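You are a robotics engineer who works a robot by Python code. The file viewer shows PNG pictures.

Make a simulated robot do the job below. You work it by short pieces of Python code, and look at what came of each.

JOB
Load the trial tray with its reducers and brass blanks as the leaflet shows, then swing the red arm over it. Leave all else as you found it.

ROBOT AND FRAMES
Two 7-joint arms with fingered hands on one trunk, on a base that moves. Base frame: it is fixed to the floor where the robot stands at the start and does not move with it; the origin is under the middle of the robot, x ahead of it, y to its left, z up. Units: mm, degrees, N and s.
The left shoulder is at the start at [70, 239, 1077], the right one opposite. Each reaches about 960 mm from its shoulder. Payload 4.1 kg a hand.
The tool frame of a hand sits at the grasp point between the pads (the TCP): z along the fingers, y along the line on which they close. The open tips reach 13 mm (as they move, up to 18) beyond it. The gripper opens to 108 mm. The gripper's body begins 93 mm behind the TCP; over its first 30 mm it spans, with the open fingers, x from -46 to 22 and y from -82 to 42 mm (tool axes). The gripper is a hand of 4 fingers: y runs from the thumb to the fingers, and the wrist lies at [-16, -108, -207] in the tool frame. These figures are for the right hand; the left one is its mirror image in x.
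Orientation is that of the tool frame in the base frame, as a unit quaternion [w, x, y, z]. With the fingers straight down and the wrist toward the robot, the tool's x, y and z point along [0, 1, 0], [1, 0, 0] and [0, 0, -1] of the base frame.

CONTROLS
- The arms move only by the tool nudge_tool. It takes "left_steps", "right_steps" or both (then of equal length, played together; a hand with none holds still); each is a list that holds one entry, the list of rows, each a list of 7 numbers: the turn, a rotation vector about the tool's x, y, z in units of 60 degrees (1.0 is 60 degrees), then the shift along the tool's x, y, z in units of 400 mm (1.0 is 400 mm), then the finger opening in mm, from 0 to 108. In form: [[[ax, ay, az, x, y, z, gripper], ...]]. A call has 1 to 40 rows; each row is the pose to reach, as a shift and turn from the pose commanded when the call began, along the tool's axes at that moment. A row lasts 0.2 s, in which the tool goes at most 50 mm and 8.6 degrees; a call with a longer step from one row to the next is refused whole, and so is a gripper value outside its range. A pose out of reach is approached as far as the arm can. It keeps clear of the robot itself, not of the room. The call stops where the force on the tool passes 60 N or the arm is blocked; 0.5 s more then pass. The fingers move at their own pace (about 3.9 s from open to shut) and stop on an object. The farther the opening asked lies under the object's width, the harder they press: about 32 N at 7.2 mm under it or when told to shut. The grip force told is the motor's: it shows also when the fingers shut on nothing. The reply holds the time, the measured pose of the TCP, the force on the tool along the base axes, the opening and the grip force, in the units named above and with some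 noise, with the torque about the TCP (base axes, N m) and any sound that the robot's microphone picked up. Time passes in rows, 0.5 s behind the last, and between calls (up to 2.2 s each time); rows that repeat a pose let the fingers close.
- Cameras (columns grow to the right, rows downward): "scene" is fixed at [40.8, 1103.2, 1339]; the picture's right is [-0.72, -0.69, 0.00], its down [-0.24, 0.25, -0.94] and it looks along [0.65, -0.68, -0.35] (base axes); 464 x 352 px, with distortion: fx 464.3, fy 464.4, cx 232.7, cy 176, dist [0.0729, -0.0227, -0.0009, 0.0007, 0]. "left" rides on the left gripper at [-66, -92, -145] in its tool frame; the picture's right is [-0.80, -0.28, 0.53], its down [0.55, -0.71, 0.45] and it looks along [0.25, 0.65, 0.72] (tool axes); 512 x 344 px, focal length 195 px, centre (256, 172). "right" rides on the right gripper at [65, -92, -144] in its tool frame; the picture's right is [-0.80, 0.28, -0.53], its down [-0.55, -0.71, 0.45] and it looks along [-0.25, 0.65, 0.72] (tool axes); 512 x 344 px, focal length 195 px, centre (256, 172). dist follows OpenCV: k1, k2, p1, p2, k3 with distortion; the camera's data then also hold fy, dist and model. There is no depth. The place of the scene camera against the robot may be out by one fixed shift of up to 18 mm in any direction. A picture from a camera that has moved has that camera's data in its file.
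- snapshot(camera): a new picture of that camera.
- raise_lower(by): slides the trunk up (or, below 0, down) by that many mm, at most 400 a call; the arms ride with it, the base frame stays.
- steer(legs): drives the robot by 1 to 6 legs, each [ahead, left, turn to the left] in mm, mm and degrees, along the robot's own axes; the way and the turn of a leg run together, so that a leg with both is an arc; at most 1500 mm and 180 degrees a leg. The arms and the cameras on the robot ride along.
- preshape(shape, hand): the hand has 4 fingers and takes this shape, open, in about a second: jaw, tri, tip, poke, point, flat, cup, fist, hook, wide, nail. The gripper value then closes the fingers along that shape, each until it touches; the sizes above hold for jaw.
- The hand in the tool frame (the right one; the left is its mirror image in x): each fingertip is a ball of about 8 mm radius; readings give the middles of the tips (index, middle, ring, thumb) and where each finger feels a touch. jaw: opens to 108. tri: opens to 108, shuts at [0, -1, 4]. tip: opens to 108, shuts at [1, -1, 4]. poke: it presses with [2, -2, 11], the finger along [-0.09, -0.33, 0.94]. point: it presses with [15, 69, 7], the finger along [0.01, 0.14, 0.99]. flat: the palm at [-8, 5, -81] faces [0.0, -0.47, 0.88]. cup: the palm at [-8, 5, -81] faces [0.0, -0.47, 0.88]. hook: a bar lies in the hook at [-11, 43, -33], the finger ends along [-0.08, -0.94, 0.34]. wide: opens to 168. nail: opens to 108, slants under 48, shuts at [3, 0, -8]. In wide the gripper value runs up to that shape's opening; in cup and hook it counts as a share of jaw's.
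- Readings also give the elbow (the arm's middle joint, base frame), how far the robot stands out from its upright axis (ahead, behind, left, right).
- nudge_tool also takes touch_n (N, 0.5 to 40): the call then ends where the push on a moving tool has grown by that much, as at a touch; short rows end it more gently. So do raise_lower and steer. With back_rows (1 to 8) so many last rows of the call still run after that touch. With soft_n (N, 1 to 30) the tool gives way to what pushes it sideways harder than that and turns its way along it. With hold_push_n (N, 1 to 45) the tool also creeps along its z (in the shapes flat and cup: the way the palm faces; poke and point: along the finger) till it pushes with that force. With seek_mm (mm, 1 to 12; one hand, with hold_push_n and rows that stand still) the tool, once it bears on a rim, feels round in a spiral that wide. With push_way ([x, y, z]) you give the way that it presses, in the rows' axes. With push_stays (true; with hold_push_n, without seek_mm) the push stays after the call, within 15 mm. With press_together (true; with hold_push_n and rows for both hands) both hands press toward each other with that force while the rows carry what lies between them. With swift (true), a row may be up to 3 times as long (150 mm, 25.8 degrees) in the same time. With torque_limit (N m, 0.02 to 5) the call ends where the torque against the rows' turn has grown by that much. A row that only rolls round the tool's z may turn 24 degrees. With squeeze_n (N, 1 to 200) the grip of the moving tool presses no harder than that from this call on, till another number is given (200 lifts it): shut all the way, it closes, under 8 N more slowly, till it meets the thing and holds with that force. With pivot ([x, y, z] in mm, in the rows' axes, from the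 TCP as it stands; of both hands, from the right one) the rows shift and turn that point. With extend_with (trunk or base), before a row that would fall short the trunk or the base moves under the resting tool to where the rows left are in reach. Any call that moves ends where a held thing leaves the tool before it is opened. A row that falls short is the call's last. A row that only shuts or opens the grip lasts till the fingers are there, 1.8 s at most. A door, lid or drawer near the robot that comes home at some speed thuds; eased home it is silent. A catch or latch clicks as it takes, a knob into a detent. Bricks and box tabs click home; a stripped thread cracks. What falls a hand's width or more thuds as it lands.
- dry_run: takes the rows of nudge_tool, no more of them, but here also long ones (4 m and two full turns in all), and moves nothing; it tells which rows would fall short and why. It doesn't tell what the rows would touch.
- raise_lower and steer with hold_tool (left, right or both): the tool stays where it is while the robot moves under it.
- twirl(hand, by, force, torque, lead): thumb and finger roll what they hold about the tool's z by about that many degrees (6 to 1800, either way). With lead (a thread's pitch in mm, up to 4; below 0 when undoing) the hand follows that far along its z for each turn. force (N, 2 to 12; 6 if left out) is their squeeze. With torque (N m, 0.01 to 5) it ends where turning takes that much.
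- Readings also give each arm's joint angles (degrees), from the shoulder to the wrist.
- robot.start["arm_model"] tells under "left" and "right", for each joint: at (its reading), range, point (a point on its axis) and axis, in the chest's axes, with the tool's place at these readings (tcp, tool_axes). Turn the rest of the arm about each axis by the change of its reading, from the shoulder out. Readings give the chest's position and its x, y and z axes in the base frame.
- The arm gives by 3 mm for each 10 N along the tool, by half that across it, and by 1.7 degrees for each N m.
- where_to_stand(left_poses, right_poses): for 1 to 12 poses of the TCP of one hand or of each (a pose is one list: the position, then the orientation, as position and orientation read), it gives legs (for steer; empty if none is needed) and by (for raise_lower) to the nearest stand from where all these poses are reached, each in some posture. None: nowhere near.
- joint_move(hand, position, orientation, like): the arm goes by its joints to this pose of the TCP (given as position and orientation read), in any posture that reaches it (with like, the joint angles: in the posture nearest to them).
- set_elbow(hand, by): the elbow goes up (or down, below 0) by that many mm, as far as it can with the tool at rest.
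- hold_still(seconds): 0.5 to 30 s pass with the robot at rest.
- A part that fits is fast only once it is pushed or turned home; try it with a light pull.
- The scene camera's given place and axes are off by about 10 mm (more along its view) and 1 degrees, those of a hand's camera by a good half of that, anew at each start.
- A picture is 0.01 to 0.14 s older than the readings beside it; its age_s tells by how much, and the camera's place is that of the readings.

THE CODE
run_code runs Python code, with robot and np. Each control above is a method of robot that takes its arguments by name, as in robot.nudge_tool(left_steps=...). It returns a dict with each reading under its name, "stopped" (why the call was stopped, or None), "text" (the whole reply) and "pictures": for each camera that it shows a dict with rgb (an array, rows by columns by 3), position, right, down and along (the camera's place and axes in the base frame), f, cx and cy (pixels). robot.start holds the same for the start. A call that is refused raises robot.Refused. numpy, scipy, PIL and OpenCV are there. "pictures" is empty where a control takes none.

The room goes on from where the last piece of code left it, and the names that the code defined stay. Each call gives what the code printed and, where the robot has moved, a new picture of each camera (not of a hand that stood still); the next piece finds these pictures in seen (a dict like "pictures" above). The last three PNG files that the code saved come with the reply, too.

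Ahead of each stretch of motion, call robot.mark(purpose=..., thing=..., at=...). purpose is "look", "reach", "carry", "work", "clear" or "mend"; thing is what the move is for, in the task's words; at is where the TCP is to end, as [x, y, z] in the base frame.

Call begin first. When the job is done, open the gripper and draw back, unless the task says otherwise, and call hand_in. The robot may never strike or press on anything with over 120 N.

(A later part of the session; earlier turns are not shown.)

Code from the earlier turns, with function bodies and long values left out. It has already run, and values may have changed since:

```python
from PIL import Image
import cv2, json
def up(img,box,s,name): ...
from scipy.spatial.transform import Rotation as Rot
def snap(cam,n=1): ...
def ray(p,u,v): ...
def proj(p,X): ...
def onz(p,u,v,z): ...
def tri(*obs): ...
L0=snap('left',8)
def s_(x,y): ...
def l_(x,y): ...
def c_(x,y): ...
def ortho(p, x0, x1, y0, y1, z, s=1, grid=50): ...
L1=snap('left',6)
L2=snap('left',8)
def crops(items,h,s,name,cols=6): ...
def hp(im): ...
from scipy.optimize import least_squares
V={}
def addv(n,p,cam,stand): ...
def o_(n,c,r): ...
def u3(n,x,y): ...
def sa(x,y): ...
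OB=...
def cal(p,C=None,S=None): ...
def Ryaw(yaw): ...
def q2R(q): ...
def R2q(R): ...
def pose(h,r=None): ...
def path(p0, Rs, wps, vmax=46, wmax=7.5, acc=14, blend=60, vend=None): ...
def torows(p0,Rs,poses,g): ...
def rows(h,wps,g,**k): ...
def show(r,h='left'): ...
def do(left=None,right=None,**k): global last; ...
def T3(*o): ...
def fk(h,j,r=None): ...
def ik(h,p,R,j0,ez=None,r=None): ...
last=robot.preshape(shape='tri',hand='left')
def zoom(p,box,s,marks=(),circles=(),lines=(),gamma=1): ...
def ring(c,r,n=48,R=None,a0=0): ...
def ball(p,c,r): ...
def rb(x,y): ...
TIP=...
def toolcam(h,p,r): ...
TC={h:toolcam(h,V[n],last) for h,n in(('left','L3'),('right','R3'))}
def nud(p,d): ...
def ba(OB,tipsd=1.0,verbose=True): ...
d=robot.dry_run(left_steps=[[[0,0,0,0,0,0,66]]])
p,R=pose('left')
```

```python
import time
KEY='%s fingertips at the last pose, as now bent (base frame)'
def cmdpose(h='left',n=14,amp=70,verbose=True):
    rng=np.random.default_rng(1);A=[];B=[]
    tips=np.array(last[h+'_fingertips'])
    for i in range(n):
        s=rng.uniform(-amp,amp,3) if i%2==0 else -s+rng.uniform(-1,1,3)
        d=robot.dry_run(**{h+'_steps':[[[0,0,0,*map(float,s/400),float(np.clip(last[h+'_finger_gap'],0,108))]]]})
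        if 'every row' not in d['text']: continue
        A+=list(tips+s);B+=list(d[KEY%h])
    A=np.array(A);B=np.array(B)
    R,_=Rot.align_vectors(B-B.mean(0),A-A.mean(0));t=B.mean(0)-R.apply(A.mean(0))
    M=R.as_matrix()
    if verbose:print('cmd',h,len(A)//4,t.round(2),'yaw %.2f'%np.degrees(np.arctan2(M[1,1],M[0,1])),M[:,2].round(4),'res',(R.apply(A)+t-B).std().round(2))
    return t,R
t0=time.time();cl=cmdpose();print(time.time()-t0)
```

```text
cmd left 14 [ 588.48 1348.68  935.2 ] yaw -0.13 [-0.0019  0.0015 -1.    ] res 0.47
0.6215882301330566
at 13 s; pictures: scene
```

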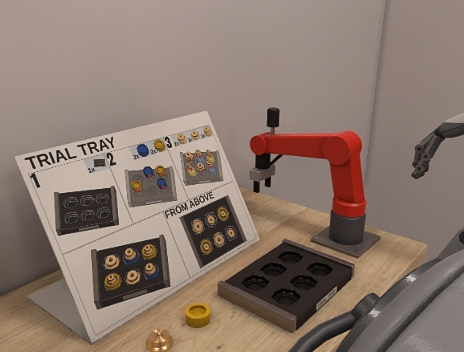

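```python
MOUNT={}
for h,vs in(('left',[(V['L0'],robot.start),(V['L3'],last)]),('right',[(V['R0'],robot.start),(V['R3'],last)])):
    qs=[toolcam(h,p,r) for p,r in vs]
    M=np.mean([np.stack([q['right'],q['down'],q['along']],1) for q in qs],0);U,_,W=np.linalg.svd(M)
    MOUNT[h]=(np.array([-65.6,-92,-144.8]) if h=='left' else np.array([64.8,-91.8,-144.4]),U@W)
    TC[h]['position']=MOUNT[h][0];TC[h]['right'],TC[h]['down'],TC[h]['along']=MOUNT[h][1].T
def campose2tool(p):
    t,M=MOUNT[p['cam']];R=Rot.from_matrix(np.stack([p['right'],p['down'],p['along']],1)@M.T)
    return p['position']-R.apply(t),R
def fuse(p,others):
    if 'raw' not in p: p['raw']=campose2tool(p)
    ps=[p['raw']]+list(others);t=np.mean([a for a,b in ps],0);R=Rot.concatenate([b for a,b in ps]).mean()
    p['tool']=(t,R);m,M=MOUNT[p['cam']];p['position']=t+R.apply(m);p['right'],p['down'],p['along']=(R.as_matrix()@M).T
fuse(V['L0'],[pose('left',robot.start),(np.array([435.4,515.6,1145]),Ryaw(0))]);fuse(V['R0'],[pose('right',robot.start)])
fuse(V['L1'],[(np.array([435.4,515.6,1274.1]),Ryaw(0)),(np.array([435.2,515.1,1275]),Ryaw(0))])
fuse(V['L2'],[(np.array([399.9,1257.4,1275.6]),q2R([-0.001,0.708,0.706,0])),(np.array([398.7,1258.9,1276.7]),Ryaw(-.2))])
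fuse(V['R2'],[(np.array([610.6,777.1,1273.6]),q2R([-0.001,0.709,0.705,-0.002]))])
fuse(V['L3'],[pose('left'),cl]);fuse(V['R3'],[pose('right')])
OB['y1']=[('S0',197.25,310.2),('R2',174.0,318.7)]
OB['Lg1']=[('S0',158.6,334.7),('R2',141.2,305.5),('L2',501.3,114.5)]
OB['Md1']=[('R2',73.2,292.0),('L2',452.6,151.6)]
CAL,ST,ZT,PT=ba(OB,1.5)
def cyl(p,c,prof,R=None):
    return [proj(p,ring(np.array(c)+(np.array([0,0,z]) if R is None else R.apply([0,0,z])),r,R=R)) for r,z in prof]
def view(p,c,prof,size=400,mm=36,gamma=.8,extra=(),R=None):
    c=np.array(c,float);uv=proj(p,np.vstack([ring(c+[0,0,10],mm),c+[0,0,mm],c-[0,0,mm/2]]));m=(uv.min(0)+uv.max(0))/2;h=int(np.ceil((uv.max(0)-uv.min(0)).max()/2))
    s=size/(2*h);M=np.array([[s,0,size/2-s*m[0]],[0,s,size/2-s*m[1]]])
    im=(255*(p['rgb']/255.)**gamma).astype(np.uint8);t=cv2.warpAffine(im,M,(size,size),flags=cv2.INTER_CUBIC)
    for ls,col in((cyl(p,c,prof,R),(0,255,255)),([proj(p,e) for e in extra],(255,0,255))):
        for l in ls: cv2.polylines(t,[np.round((l*s+M[:,2])*16).astype(np.int32)],False,col,1,cv2.LINE_AA,4)
    cv2.putText(t,p.get('name',''),(2,12),0,.45,(255,255,255),1)
    return t
def sheet(ts,name,cols=3):
    ts=list(ts)
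    while len(ts)%cols: ts.append(np.zeros_like(ts[0]))
    Image.fromarray(np.vstack([np.hstack(ts[i:i+cols]) for i in range(0,len(ts),cols)])).save(name)
cv_=lambda n:cal(V[n])
YP=[(19.5,0),(19.5,20),(13,20)]
y1=[*PT['y1'][:2],PT['y1'][2]-20];y2=onz(cv_('L3'),*OB['y2'][1][1:],PT['y1'][2])-[0,0,20];print(y1,y2)
sheet([view(cv_(n),y1,YP,500) for n in('S0','R2','R3')]+[view(cv_(n),y2,YP,500) for n in('L1','L2','L3')],'a.png')
```

```text
L0 [-0.03 -0.07 -0.02  0.13 -0.2   0.39] rms 0.27
L1 [-0.03  0.06  0.04 -0.12  0.17 -0.23] rms 0.23
L2 [ 0.05  0.02  0.01 -0.1   0.2   0.03] rms 0.24
L3 [ 0.   -0.01 -0.02  0.06 -0.21 -0.11] rms 0.08
R2 [-0.   -0.01  0.01  0.01 -0.05  0.06] rms 0.18
R3 [ 0.01  0.02  0.    0.02  0.06 -0.09] rms 0.18
S0 [-0.   -0.   -0.   -0.    0.03 -0.02] rms 0.21
screw far-left [526.9 347.  856.4]; screw near-left [435.2 340.5 857. ]; screw near-right [441.6 249.5 857.8]; p far right [504.6 468.8 869.9]; p far mid [500.6 524.2 870. ]; p far left [496.6 580.2 869.5]; p near right [440.7 464.  869.6]; p near mid [436.4 519.8 869.8]; p near left [432.7 575.9 869.4]; leaflet br [614.9 431.6 854. ]; leaflet tr [ 764.   442.8 1112.8]; knot [445.2 721.5 847.6]; leaflet bl [586.  847.6 850.6]; leaflet tl [ 736.2  858.7 1111.2]; knot2 [ 748.4 1032.9  847.5]; knot3 [ 685.1 1033.8  847.5]; knot4 [ 441.6 1052.2  847.2]; knot5 [797.3 384.  847.6]; rscrew [ 585.8 1040.7  853.1]; knotrack [ 529.6 1027.6  847.5]; knotrack2 [ 510.7 1278.5  848.2]; y2 [ 590.3 1347.   881.5]; col1 [ 537.2 1256.2  883.5]; col2 [ 539.4 1216.2  885.2]; col3 [ 542.1 1176.1  883.4]; h1 [ 622.4 1220.6 1018.6]; blk [ 639.7 1278.5  932.1]; y1 [514.7 701.2 865.4]; Lg1 [514.7 778.4 863.5]; Md1 [495.2 902.1 862.3]; 
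cost 36.531632626331344 {'scene': array([ 0.16,  0.09, -0.11, -7.37, 13.07, -6.68]), 'left': array([-0.76,  0.58, -0.13,  3.61, -0.39, -7.13]), 'right': array([-0.15, -0.74, -0.41,  1.48,  0.21,  2.73])} [ 0.3  -0.41  0.03] 847.5741932446768 tipoff [ 0.   0.3 -0. ] [0.27 0.19 0.18 3.08 4.39 2.41 0.14 0.1  0.11 1.14 1.31 2.66 0.17 0.21 0.11 1.46 1.45 2.72 1.32 1.41 0.1  2.43 0.98 1.4  1.39]
[np.float64(514.6544760551928), np.float64(701.2305052429867), np.float64(845.4009725694679)] [ 598.22304253 1352.87370309  845.40097257]
at 13 s; pictures: a.png
```

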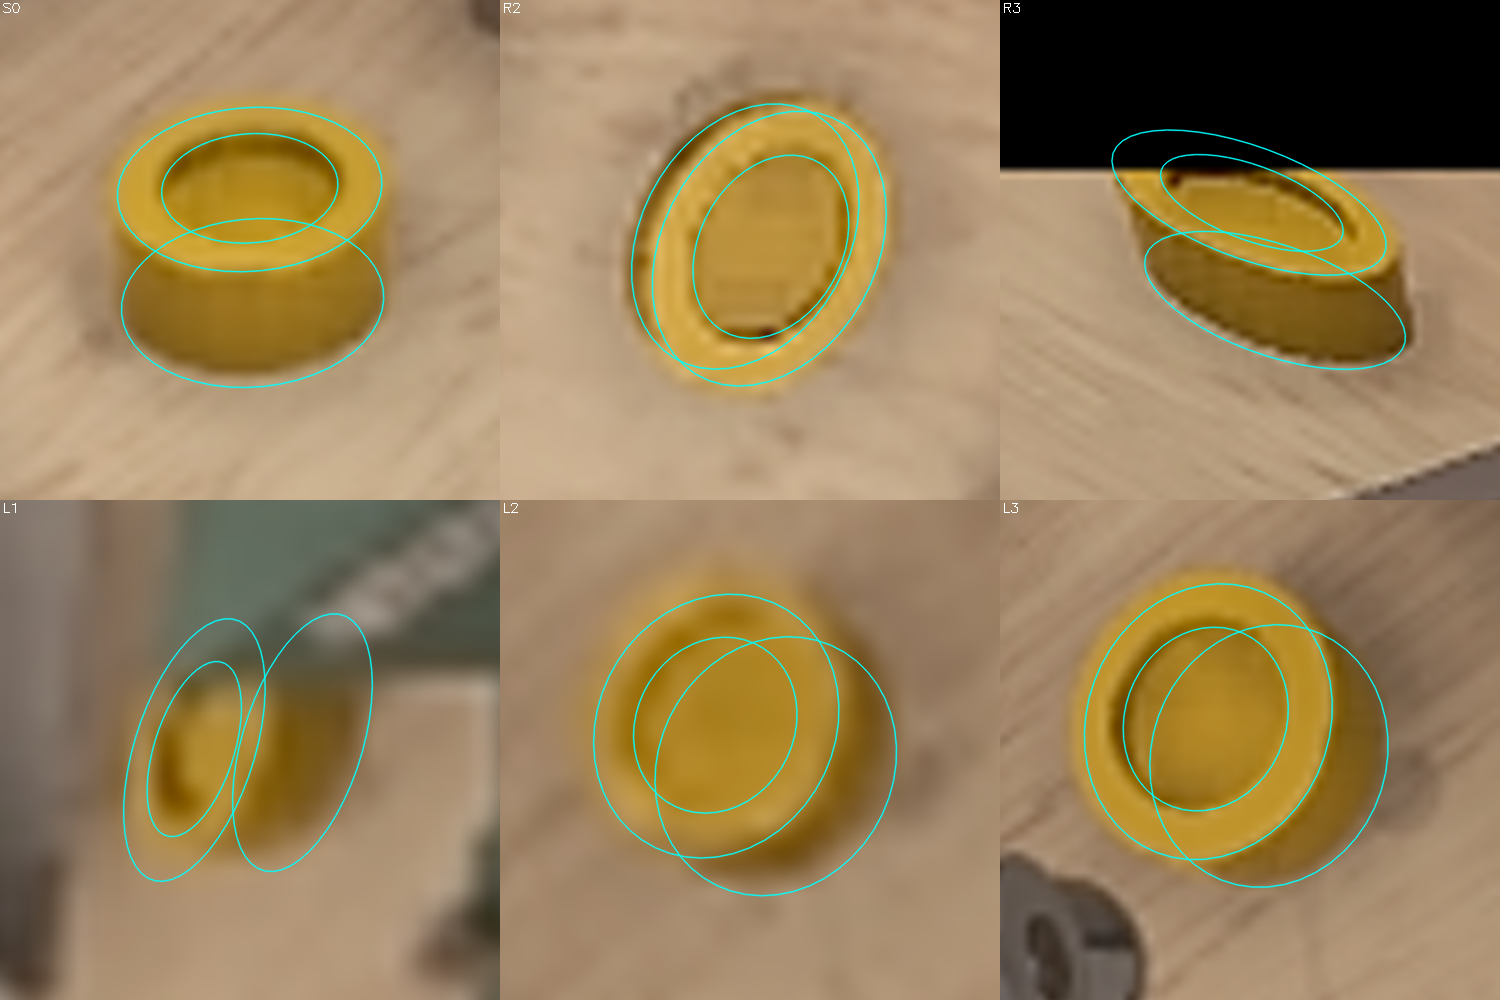

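```python
CMD={}
def getcmd(h):
    if CMD.get(h,(None,))[0]!=last['time_s']: CMD[h]=(last['time_s'],cmdpose(h,30,90))
    return CMD[h][1]
def rows(h,wps,g,**k):
    p0,Rs=getcmd(h)
    wps=[(w[0],Ryaw(w[1]) if np.isscalar(w[1]) else w[1]) for w in wps]
    return torows(p0,Rs,path(p0,Rs,wps,**k),g)
NV=[3]
def look(cams='L',n=8):
    NV[0]+=1;out=[]
    for c in cams:
        h={'L':'left','R':'right','S':'scene'}[c];p=addv(c+str(NV[0]),snap(h,n),h,1);p['r']=dict(last)
        if c!='S': fuse(p,[pose(h),getcmd(h)]);print(p['name'],'cam-derived',p['raw'][0].round(1),'fused',p['tool'][0].round(1))
        out.append(cal(p))
    return out
def still(g,n): return [[0,0,0,0,0,0,float(g)]]*n
r=do(rows('left',[([597.7,1352,900],0),([597.7,1352,864.5],0)],60,acc=8))
c,=look()
YP=[(20.2,0),(20.2,18),(13.5,18)]
t,R=c['tool'];tp=R.apply(last['left_fingertips'])+t
Image.fromarray(zoom(c,(205,145,305,275),8,lines=[ball(c,x,7) for x in tp[[0,1,3]]]+cyl(c,[597.7,1352.5,848.5],YP),gamma=.7)).save('a.png')
up(c['rgb'],(0,0,512,344),3,'b.png')
```

```text
cmd left 30 [ 588.42 1348.57  935.14] yaw -0.08 [-0.0028  0.0016 -1.    ] res 0.46
t 14.2 stop None | p [ 598.1 1351.4  863.7] yaw -0.3 z [-0.003  0.    -1.   ] | F [0.2, -0.2, -0.4] gap 59.7 grip 0.1
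   tips [[-9.1, 37.3, 4.4], [10.0, 37.7, 4.7], [27.0, -6.1, -59.7], [3.5, -38.0, 3.5]] j [19.1, 70.1, -20.8, 87.1, 64.7, -51.3, 12.5] elb [148.7, 1332.1, 1087.9] chest z 1205.1
    left joints allow a turn about the tool's z of : [70.0, -150.0]
cmd left 30 [ 598.27 1351.77  865.01] yaw -0.01 [ 0.0042 -0.0024 -1.    ] res 0.41
L4 cam-derived [ 599.3 1352.4  864.3] fused [ 598.5 1351.9  864.3]
at 14 s; pictures: scene, left, a.png, b.png
```

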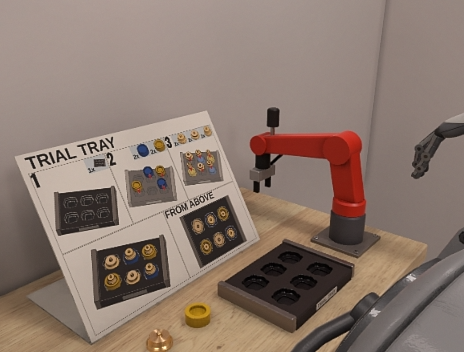

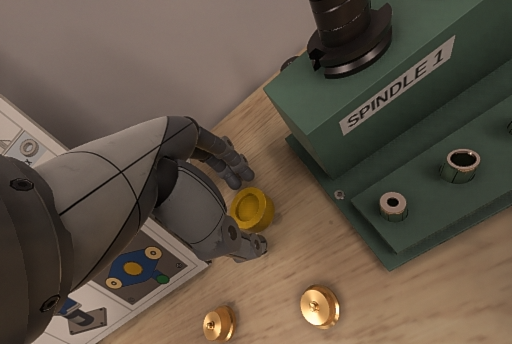

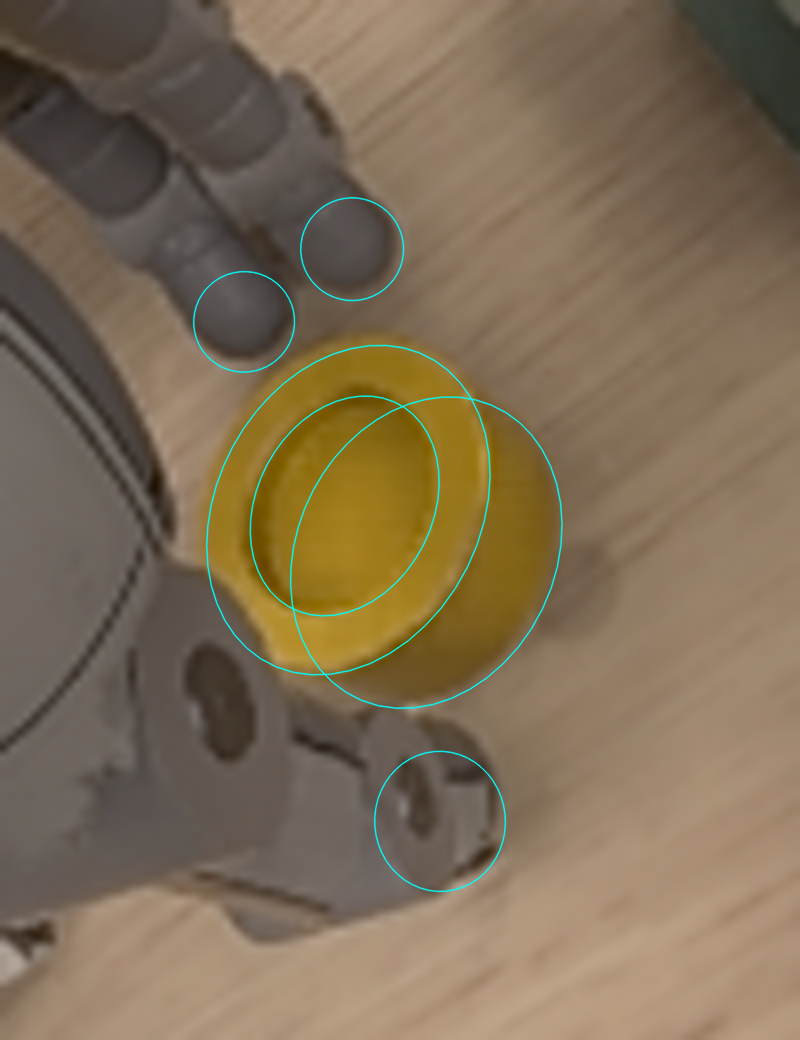

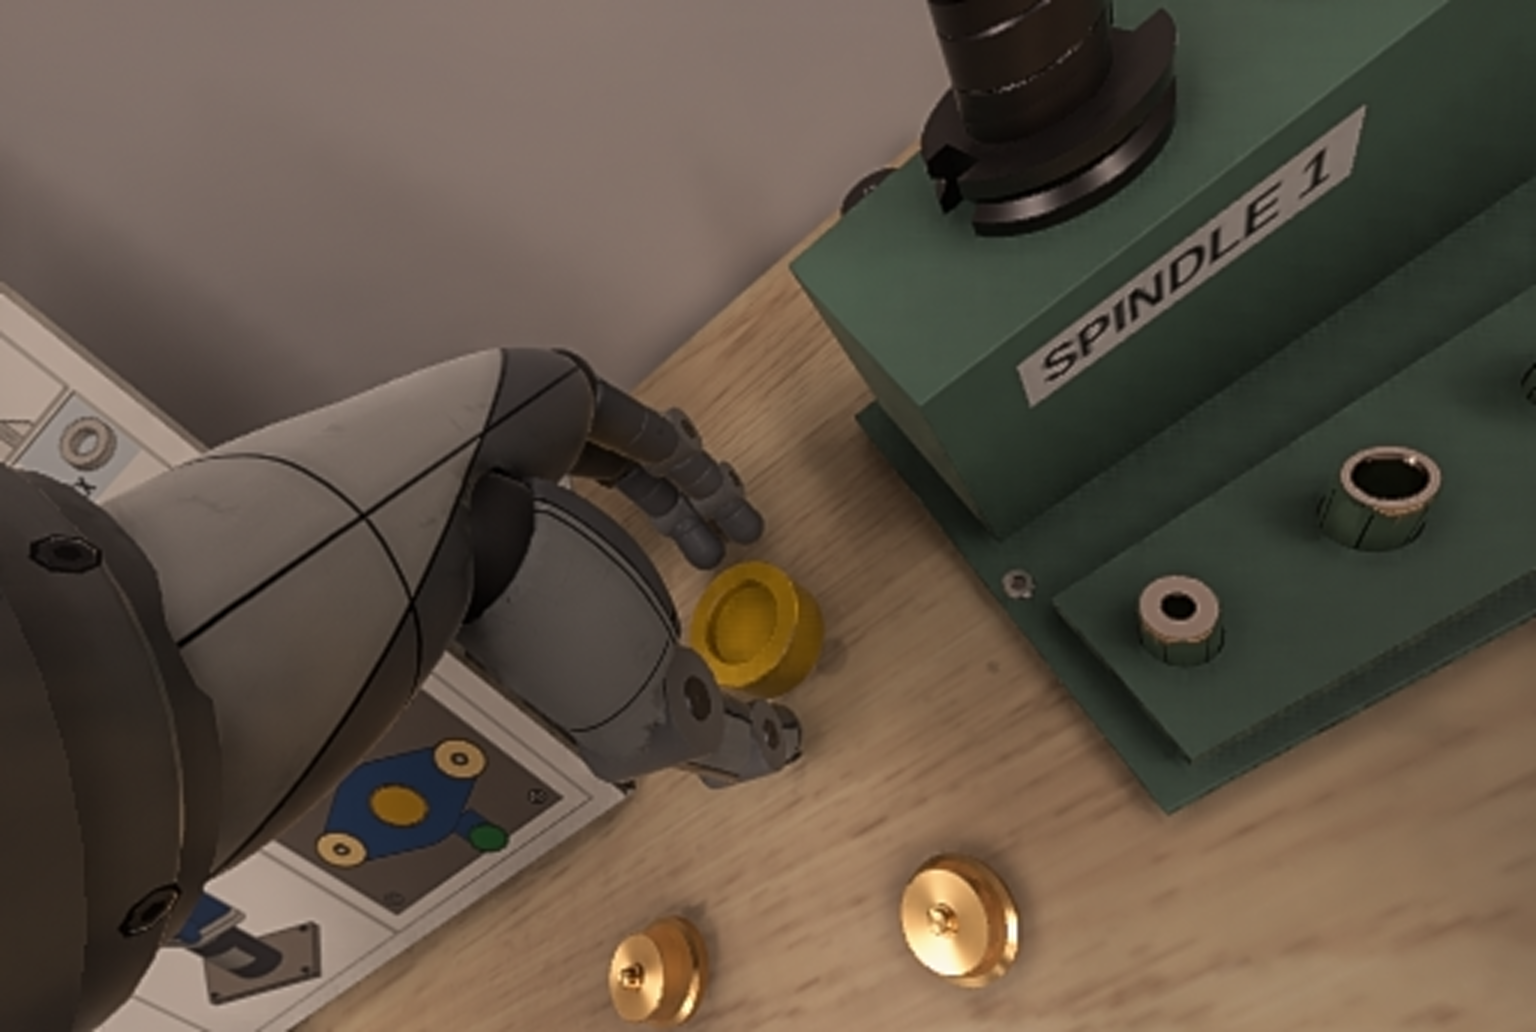

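```python
def cmdpose(h='left',n=14,amp=70,verbose=True,seed=1):
    rng=np.random.default_rng(seed);A=[];B=[]
    tips=np.array(last[h+'_fingertips'])
    for i in range(n):
        s=rng.uniform(-amp,amp,3) if i%2==0 else -s+rng.uniform(-1,1,3)
        d=robot.dry_run(**{h+'_steps':[[[0,0,0,*map(float,s/400),float(np.clip(last[h+'_finger_gap'],0,108))]]]})
        if 'every row' not in d['text']: continue
        A.append(s);B.append(np.mean(d[KEY%h],0))
    A=np.array(A);B=np.array(B)
    R,_=Rot.align_vectors(B-B.mean(0),A-A.mean(0));t=B.mean(0)-R.apply(A.mean(0));res=(R.apply(A)+t-B).std();t=t-R.apply(tips.mean(0))
    M=R.as_matrix()
    if verbose:print('cmd',h,len(A),t.round(2),'yaw %.2f'%np.degrees(np.arctan2(M[1,1],M[0,1])),M[:,2].round(4),'res',res.round(2))
    return t,R
cmdpose('left',30,90,seed=1);cmdpose('left',30,90,seed=2);print(V['L4']['raw'][1].as_matrix()[:,2],V['L3']['raw'][1].as_matrix()[:,2])
r=do(still(0,1),squeeze_n=8)
cmdpose('left',30,90,seed=1)
c,=look()
t,R=c['tool'];tp=R.apply(last['left_fingertips'])+t
Image.fromarray(zoom(c,(205,145,305,275),8,lines=[ball(c,x,7) for x in tp[[0,1,3]]]+cyl(c,[597.7,1352.5,848.5],YP),gamma=.7)).save('a.png')
```

```text
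cmd left 30 [ 598.25 1351.76  865.03] yaw 0.00 [ 0.0023 -0.003  -1.    ] res 0.24
cmd left 30 [ 598.23 1351.82  864.99] yaw 0.02 [ 0.001  -0.0017 -1.    ] res 0.22
[-0.00108866 -0.00107285 -0.99999883] [-0.00054684 -0.00090546 -0.99999944]
t 16.1 stop None | p [ 598.3 1350.9  863.6] yaw -0.2 z [ 0.  0. -1.] | F [-0.4, 1.1, 0.5] gap 34.3 grip 8.0
   tips [[-8.8, 24.4, 4.0], [10.2, 24.5, 4.0], [26.9, -7.0, -65.5], [1.7, -27.1, 3.3]] j [19.1, 70.1, -20.8, 87.2, 64.6, -51.3, 12.6] elb [147.2, 1333.2, 1087.8] chest z 1205.1
    left_mean force : [0.04, -0.1, -0.05]
    left_touch : [[-7.8, 18.9, 3.8], [6.7, 18.8, 4.1], None, [0.5, -21.3, 2.9]]
    right_mean force : [0.0, 0.17, -0.1]
    left joints allow a turn about the tool's z of : [70.0, -150.0]
cmd left 30 [ 598.29 1351.6   864.52] yaw 0.01 [ 0.0025 -0.0029 -1.    ] res 0.24
cmd left 30 [ 598.29 1351.6   864.52] yaw 0.01 [ 0.0025 -0.0029 -1.    ] res 0.24
L5 cam-derived [ 598.7 1352.9  863.1] fused [ 598.4 1351.8  863.7]
at 16 s; pictures: scene, left, a.png
```

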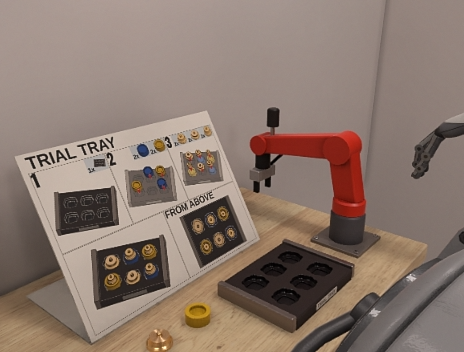

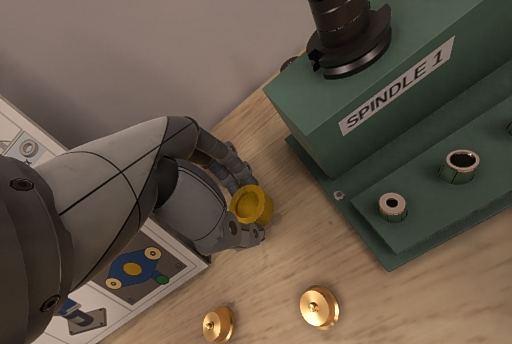

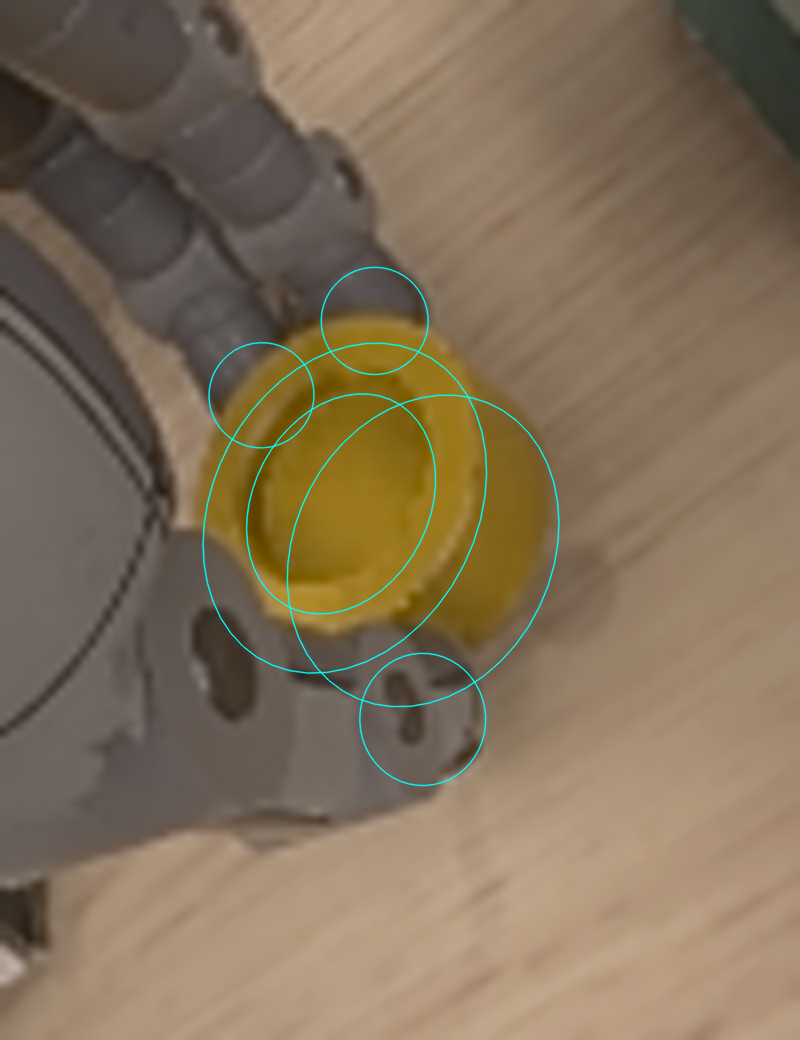

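```python
A=zoom(cv_('L4'),(222,175,282,250),13,gamma=.8);B=zoom(cv_('L5'),(222,175,282,250),13,gamma=.8)
Image.fromarray(np.hstack([A,B])).save('a.png')
```

```text
at 16 s; pictures: a.png
```

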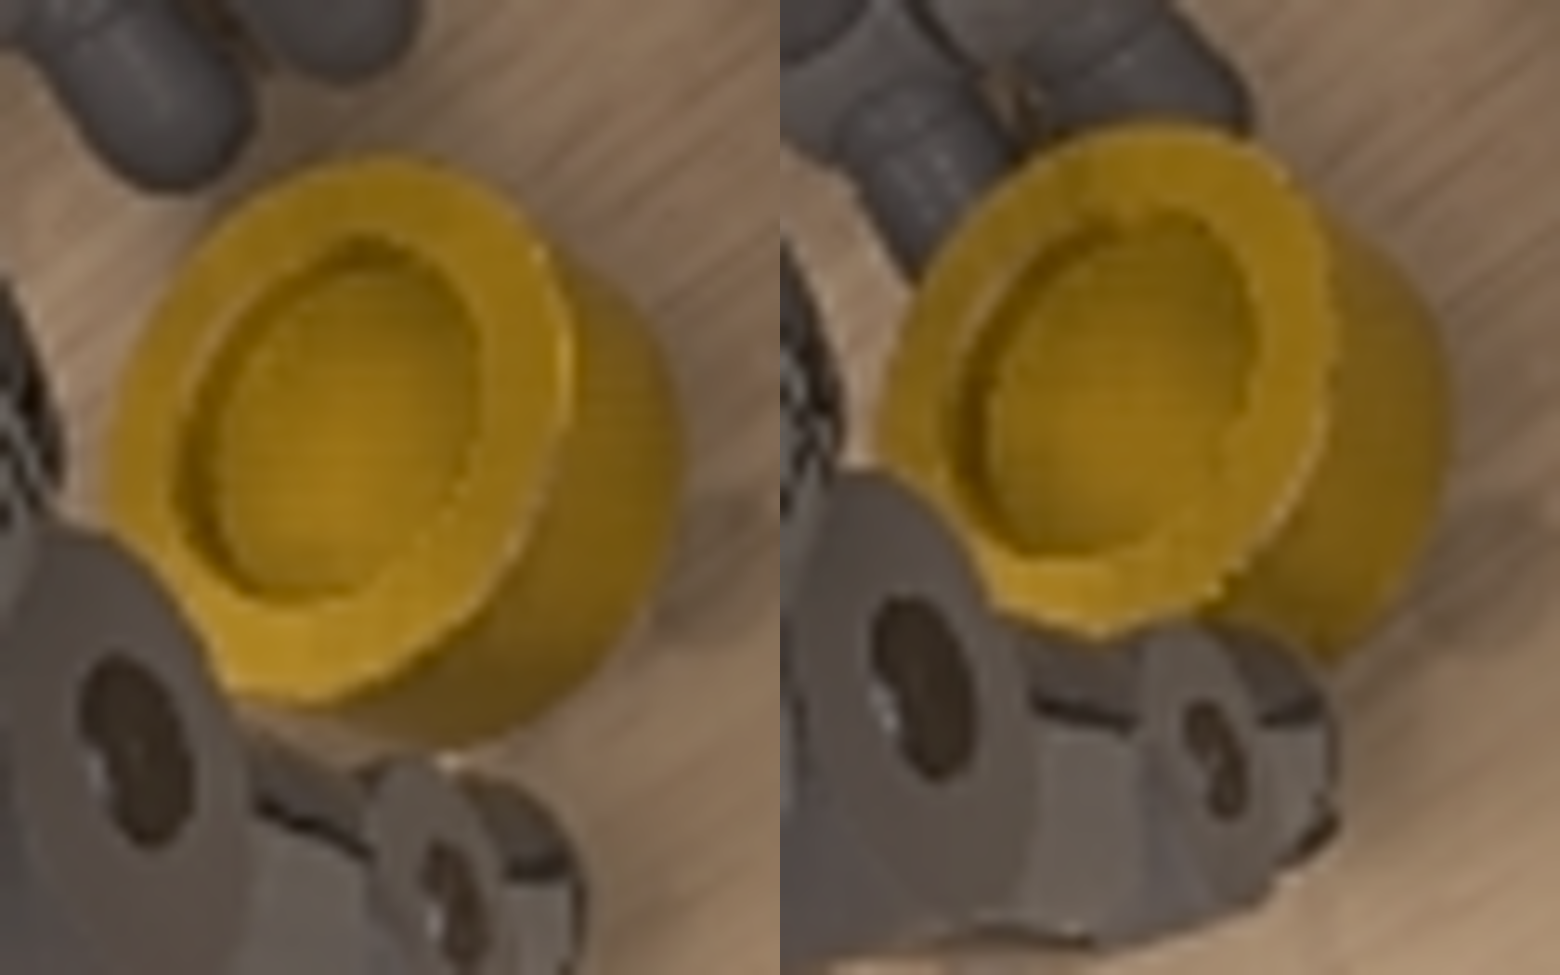

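```python
OB['y2'].append(('L4',247.8,207.5))
OB['col1'].append(u3('L4',1178,605));OB['col2'].append(u3('L4',1390,477));OB['knotrack2'].append(u3('L4',1168,814))
OB['knot6']=[u3('L3',1016,695),u3('L4',993,667)]
OB['rs2']=[u3('L3',1035,635),u3('L4',1018,583),u3('L2',916,619)]
OB['blk'].append(u3('L4',790,265))
HELD=[('L5',247.0,204.8,0.1,-0.5,18)]   # view,u,v,tool x,tool y,height of that point over the table
ZC={'y1':18,'y2':18}; ZABS={}
def ba(OB,tipsd=3.0,verbose=True):
    ks=list(OB);X0=np.array([tri(*[(cal(V[n]),u,v) for n,u,v in OB[k]])[0] for k in ks])
    vs=sorted({n for k in ks for n,_,_ in OB[k]});nv=len(vs)
    def un(x): return {'scene':x[:6],'left':x[6:12],'right':x[12:18]},{0:x[18:21],1:np.zeros(3)},x[21],x[22:25],x[25:25+6*nv].reshape(-1,6),x[25+6*nv:].reshape(-1,3)
    idx={n:([i for i,k in enumerate(ks) for m,_,_ in OB[k] if m==n],np.array([[u,v] for k in ks for m,u,v in OB[k] if m==n])) for n in vs}
    def f(x):
        C,S,zt,to,D,X=un(x);r=[]
        for n,d in zip(vs,D): r+=list(((proj(nud(cal(V[n],C,S),d),X[idx[n][0]])-idx[n][1])/.4).ravel())
        for k,Xk in zip(ks,X):
            if k.startswith('knot'): r.append((Xk[2]-zt)/.5)
            if k in ZC: r.append((Xk[2]-zt-ZC[k])/.7)
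            if k in ZABS: r.append((Xk[2]-ZABS[k])/.7)
        if 'table' in ZABS: r.append((zt-ZABS['table'])/.5)
        tc={h:cal(TC[h],C,S) for h in TC}
        for h,t,u,v in TIP: r+=list((proj(tc[h],t+to*[1 if h=='left' else -1,1,1])[0]-[u,v])/.8)
        for n,u,v,tx,ty,hh in HELD: r+=list((proj(tc['left'],[tx,ty,V[n]['tool'][0][2]-zt-hh])[0]-[u,v])/.5)
        r+=list(x[:21]/([.7]*3+[10]*3+([.6]*3+[4]*3)*2+[2,2,.15]))+list(to/tipsd)+list((D/([.08]*3+[.5]*3)).ravel())
        return np.array(r)
    s=least_squares(f,np.r_[CAL['scene'],CAL['left'],CAL['right'],ST[0],ZT,np.zeros(3+6*nv),X0.ravel()],loss='soft_l1',f_scale=2)
    C,S,zt,to,D,X=un(s.x);sd=np.sqrt(np.diag(np.linalg.inv(s.jac.T@s.jac)))
    if verbose:
        i=0
        for n,d in zip(vs,D):
            m=2*len(idx[n][0]);print(n,d.round(2),'rms',(s.fun[i:i+m].std()*.4).round(2));i+=m
        for k,Xk in zip(ks,X): print(k,Xk.round(1),end='; ')
    print('\ncost',s.cost,{k:v.round(2) for k,v in C.items()},S[0].round(2),zt,'tipoff',to.round(1),sd[:25].round(2));return C,S,zt,dict(zip(ks,X))
CAL,ST,ZT,PT=ba(OB)
def dry(a,h='left'):
    d=robot.dry_run(**{h+'_steps':[a]});print(len(a),d['text'].split('\n')[0]);return 'every row' in d['text']
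for x,z in((520,1060),(560,1080),(480,990),(450,950)):
  for y in(-20,-35):
    print(x,z,y,end=' ');dry(rows('left',[([598,1352,930],0),([x+20,1320,z],0),([x,1000,z],y/2),([460,660,960],y),([433,576,905],y)],0))
```

```text
L0 [-0.03 -0.07 -0.02  0.14 -0.2   0.36] rms 0.27
L1 [-0.03  0.07  0.04 -0.11  0.18 -0.26] rms 0.23
L2 [ 0.07  0.01  0.01 -0.11  0.24  0.09] rms 0.26
L3 [-0.    0.   -0.01  0.01 -0.16 -0.21] rms 0.15
L4 [-0.01 -0.01 -0.01  0.04 -0.11  0.08] rms 0.1
R2 [-0.   -0.01  0.01  0.01 -0.04  0.08] rms 0.18
R3 [ 0.01  0.02  0.    0.02  0.06 -0.08] rms 0.18
S0 [-0.    0.   -0.   -0.01  0.03 -0.02] rms 0.21
screw far-left [524.8 347.2 857.3]; screw near-left [433.1 340.6 857.8]; screw near-right [439.6 249.6 858.6]; p far right [502.4 469.  870.7]; p far mid [498.5 524.3 870.9]; p far left [494.5 580.4 870.4]; p near right [438.5 464.1 870.5]; p near mid [434.3 519.9 870.7]; p near left [430.6 576.  870.4]; leaflet br [612.8 431.8 854.8]; leaflet tr [ 762.   443.  1113.7]; knot [443.  721.7 848.6]; leaflet bl [583.8 847.9 851.6]; leaflet tl [ 734.   858.9 1112.2]; knot2 [ 746.1 1033.1  848.5]; knot3 [ 682.8 1034.   848.5]; knot4 [ 439.3 1052.4  848.2]; knot5 [795.1 384.2 848.6]; rscrew [ 583.6 1040.9  854.1]; knotrack [ 527.4 1027.8  848.5]; knotrack2 [ 508.3 1278.5  849.2]; y2 [ 595.7 1352.3  866.6]; col1 [ 534.2 1256.3  887.1]; col2 [ 537.1 1216.1  885.8]; col3 [ 539.6 1176.3  884.9]; h1 [ 619.9 1220.6 1019.6]; blk [ 642.1 1278.7  927.8]; y1 [512.4 701.5 866.5]; Lg1 [512.5 778.6 864.5]; Md1 [493.  902.3 863.3]; knot6 [ 553.  1294.   848.6]; rs2 [ 568.1 1276.   852.3]; 
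cost 39.8499747948687 {'scene': array([ 0.14,  0.09, -0.12, -5.95, 12.45, -8.43]), 'left': array([-0.78,  0.57, -0.13,  3.86,  0.68, -9.34]), 'right': array([-0.16, -0.77, -0.41,  1.42,  1.24,  0.77])} [ 0.47 -0.21  0.03] 848.5829328268114 tipoff [ 0.6 -0.5  0.4] [0.27 0.19 0.18 2.76 4.43 1.95 0.12 0.1  0.11 1.4  1.24 1.98 0.17 0.2  0.11 1.76 1.46 2.21 1.33 1.25 0.1  2.54 1.12 2.15 2.42]
520 1060 -20 25 every row is in reach
520 1060 -35 25 every row is in reach
560 1080 -20 25 every row is in reach
560 1080 -35 25 every row is in reach
480 990 -20 24 every row is in reach
480 990 -35 24 every row is in reach
450 950 -20 24 every row is in reach
450 950 -35 24 every row is in reach
at 16 s; pictures: scene
```

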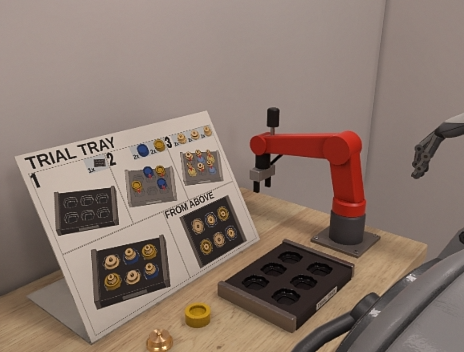

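```python
robot.mark(purpose="carry",thing="yellow reducer",at=[502,469,883])
YT=-30
a=rows('left',[([598,1352,935],0),([500,1310,975],0),([490,1000,975],YT/2),([495,520,945],YT),([502.5,469,902],YT)],0)
if dry(a):
    r=do(a)
    c,cr,cs=look('LRS')
    PK={k[2:]:PT[k] for k in PT if k.startswith('p ')}
    def heldpos(c,dz,off=(0.1,-.5)):
        t,R=c['tool'];return t+R.apply([*off,dz])
    hb=heldpos(c,15.1);print(hb)
    sheet([view(p,hb,YP,520,50,.6,extra=[ring(q,23) for q in PK.values()]) for p in(c,cr,cs)],'a.png')
    Image.fromarray(zoom(c,(130,110,400,344),5,lines=[proj(c,ring(q,23)) for q in PK.values()],gamma=.6)).save('b.png')
```

```text
26 every row is in reach
t 22.6 stop None | p [502.5 467.5 901.7] yaw -30.0 z [-0.004 -0.005 -1.   ] | F [0.1, 0.1, 0.0] gap 35.4 grip 8.2
   tips [[-8.8, 24.4, 4.0], [8.9, 24.3, 4.2], [27.2, -4.1, -70.7], [1.7, -27.1, 3.3]] j [68.5, -0.6, -73.3, 89.3, 29.9, -81.2, 70.6] elb [388.6, 874.6, 1057.5] chest z 1205.1
    left_touch : [[-8.0, 17.7, 3.8], [6.8, 18.2, 3.7], None, [1.1, -20.7, 1.5]]
    left joints allow a turn about the tool's z of : [110.0, -40.0]
cmd left 30 [502.45 469.01 901.3 ] yaw -29.97 [-0.0007  0.0014 -1.    ] res 0.19
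L6 cam-derived [503.7 467.1 900.1] fused [502.9 467.9 901. ]
cmd right 15 [ 299.75  269.74 1029.97] yaw -0.03 [ 0.0014 -0.0034 -1.    ] res 0.23
R6 cam-derived [ 300.7  268.1 1029.9] fused [ 300.2  268.1 1029.9]
[502.46467479 468.16072526 885.94739723]
at 23 s; pictures: scene, left, a.png, b.png
```

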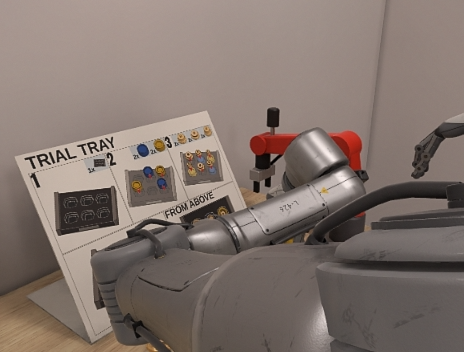

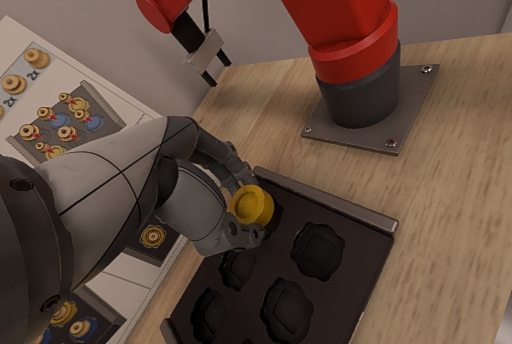

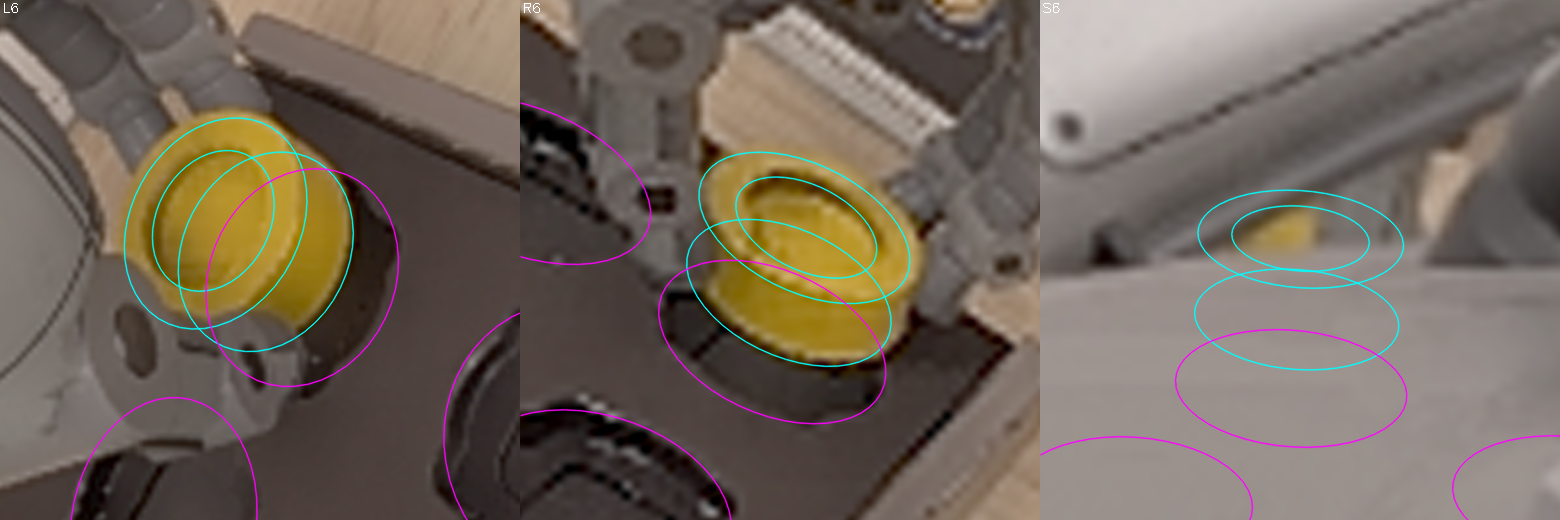

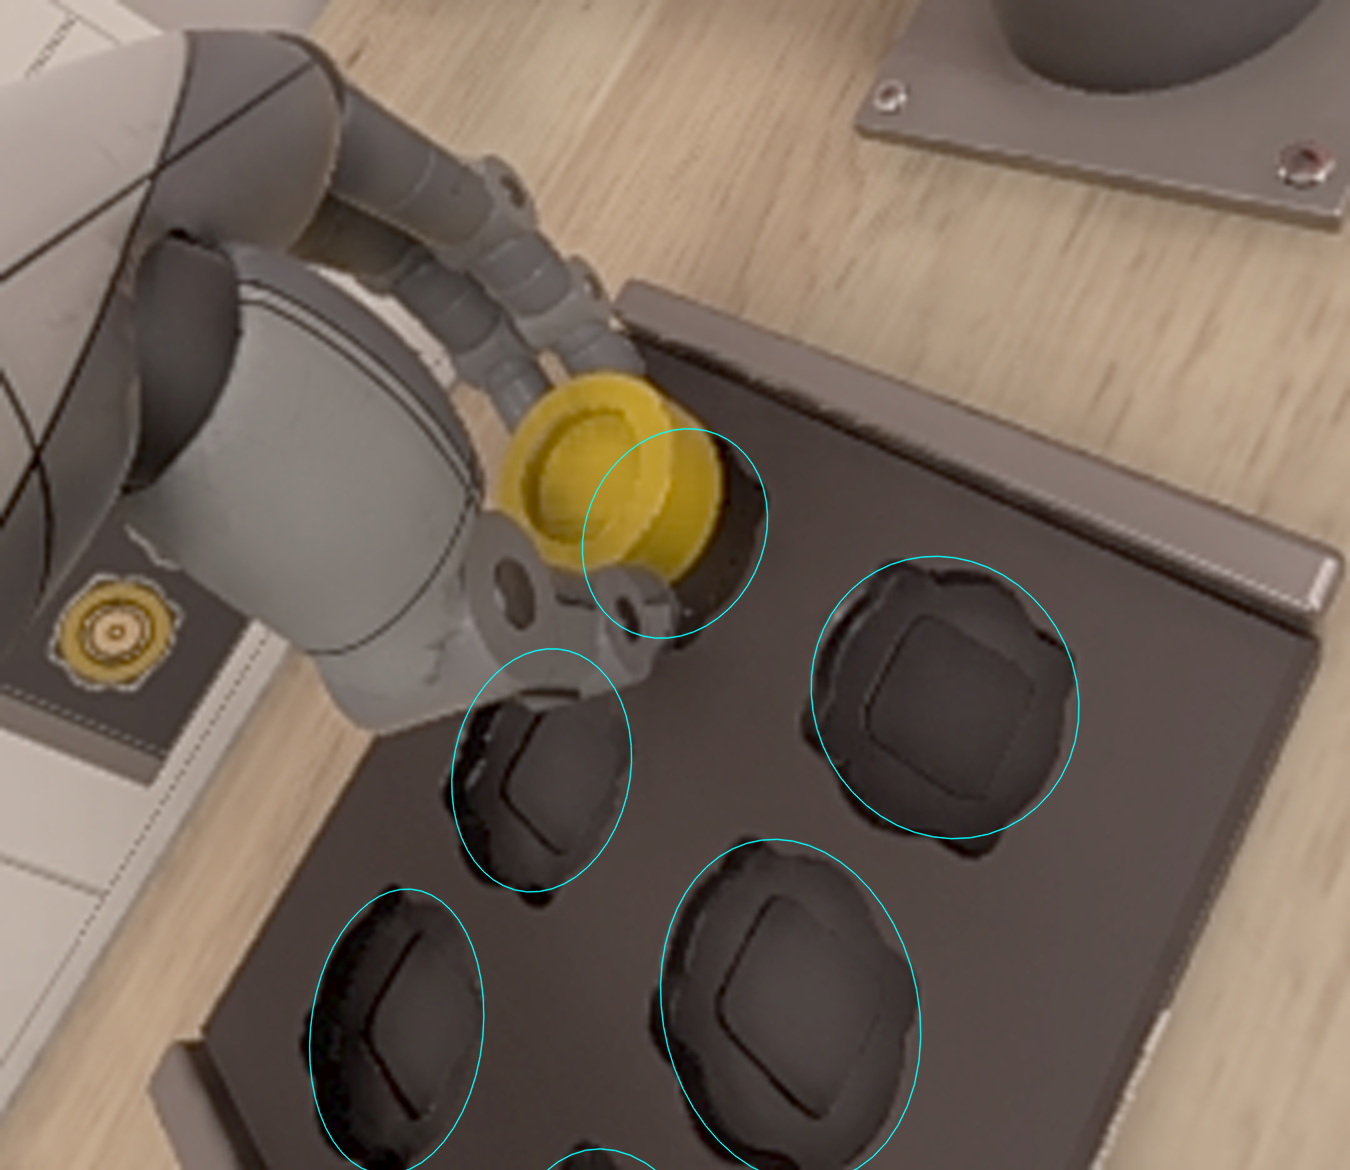

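```python
def orth(n,z,s=5,box=(400,540,430,615),g=.55,rings=()):
    p=cv_(n);im=ortho(p,*box,z,s,0);im=(255*(im/255.)**g).astype(np.uint8)
    for q,rr in rings: cv2.circle(im,(int(((box[3]-q[1])*s-.5)*16),int(((box[1]-q[0])*s-.5)*16)),int(rr*s*16),(0,255,255),1,cv2.LINE_AA,4)
    cv2.putText(im,n,(2,12),0,.45,(255,255,255),1);return im
sheet([orth(n,870.6,4,rings=[(q,26) for q in PK.values()]) for n in('L6','R3','L0','S0')],'a.png',2)
A=zoom(cv_('L6'),(222,175,282,235),13,gamma=.8);B=zoom(cv_('R6'),(150,65,190,105),19.5,gamma=.8)
Image.fromarray(np.hstack([A,B])).save('b.png')
```

```text
at 23 s; pictures: a.png, b.png
```

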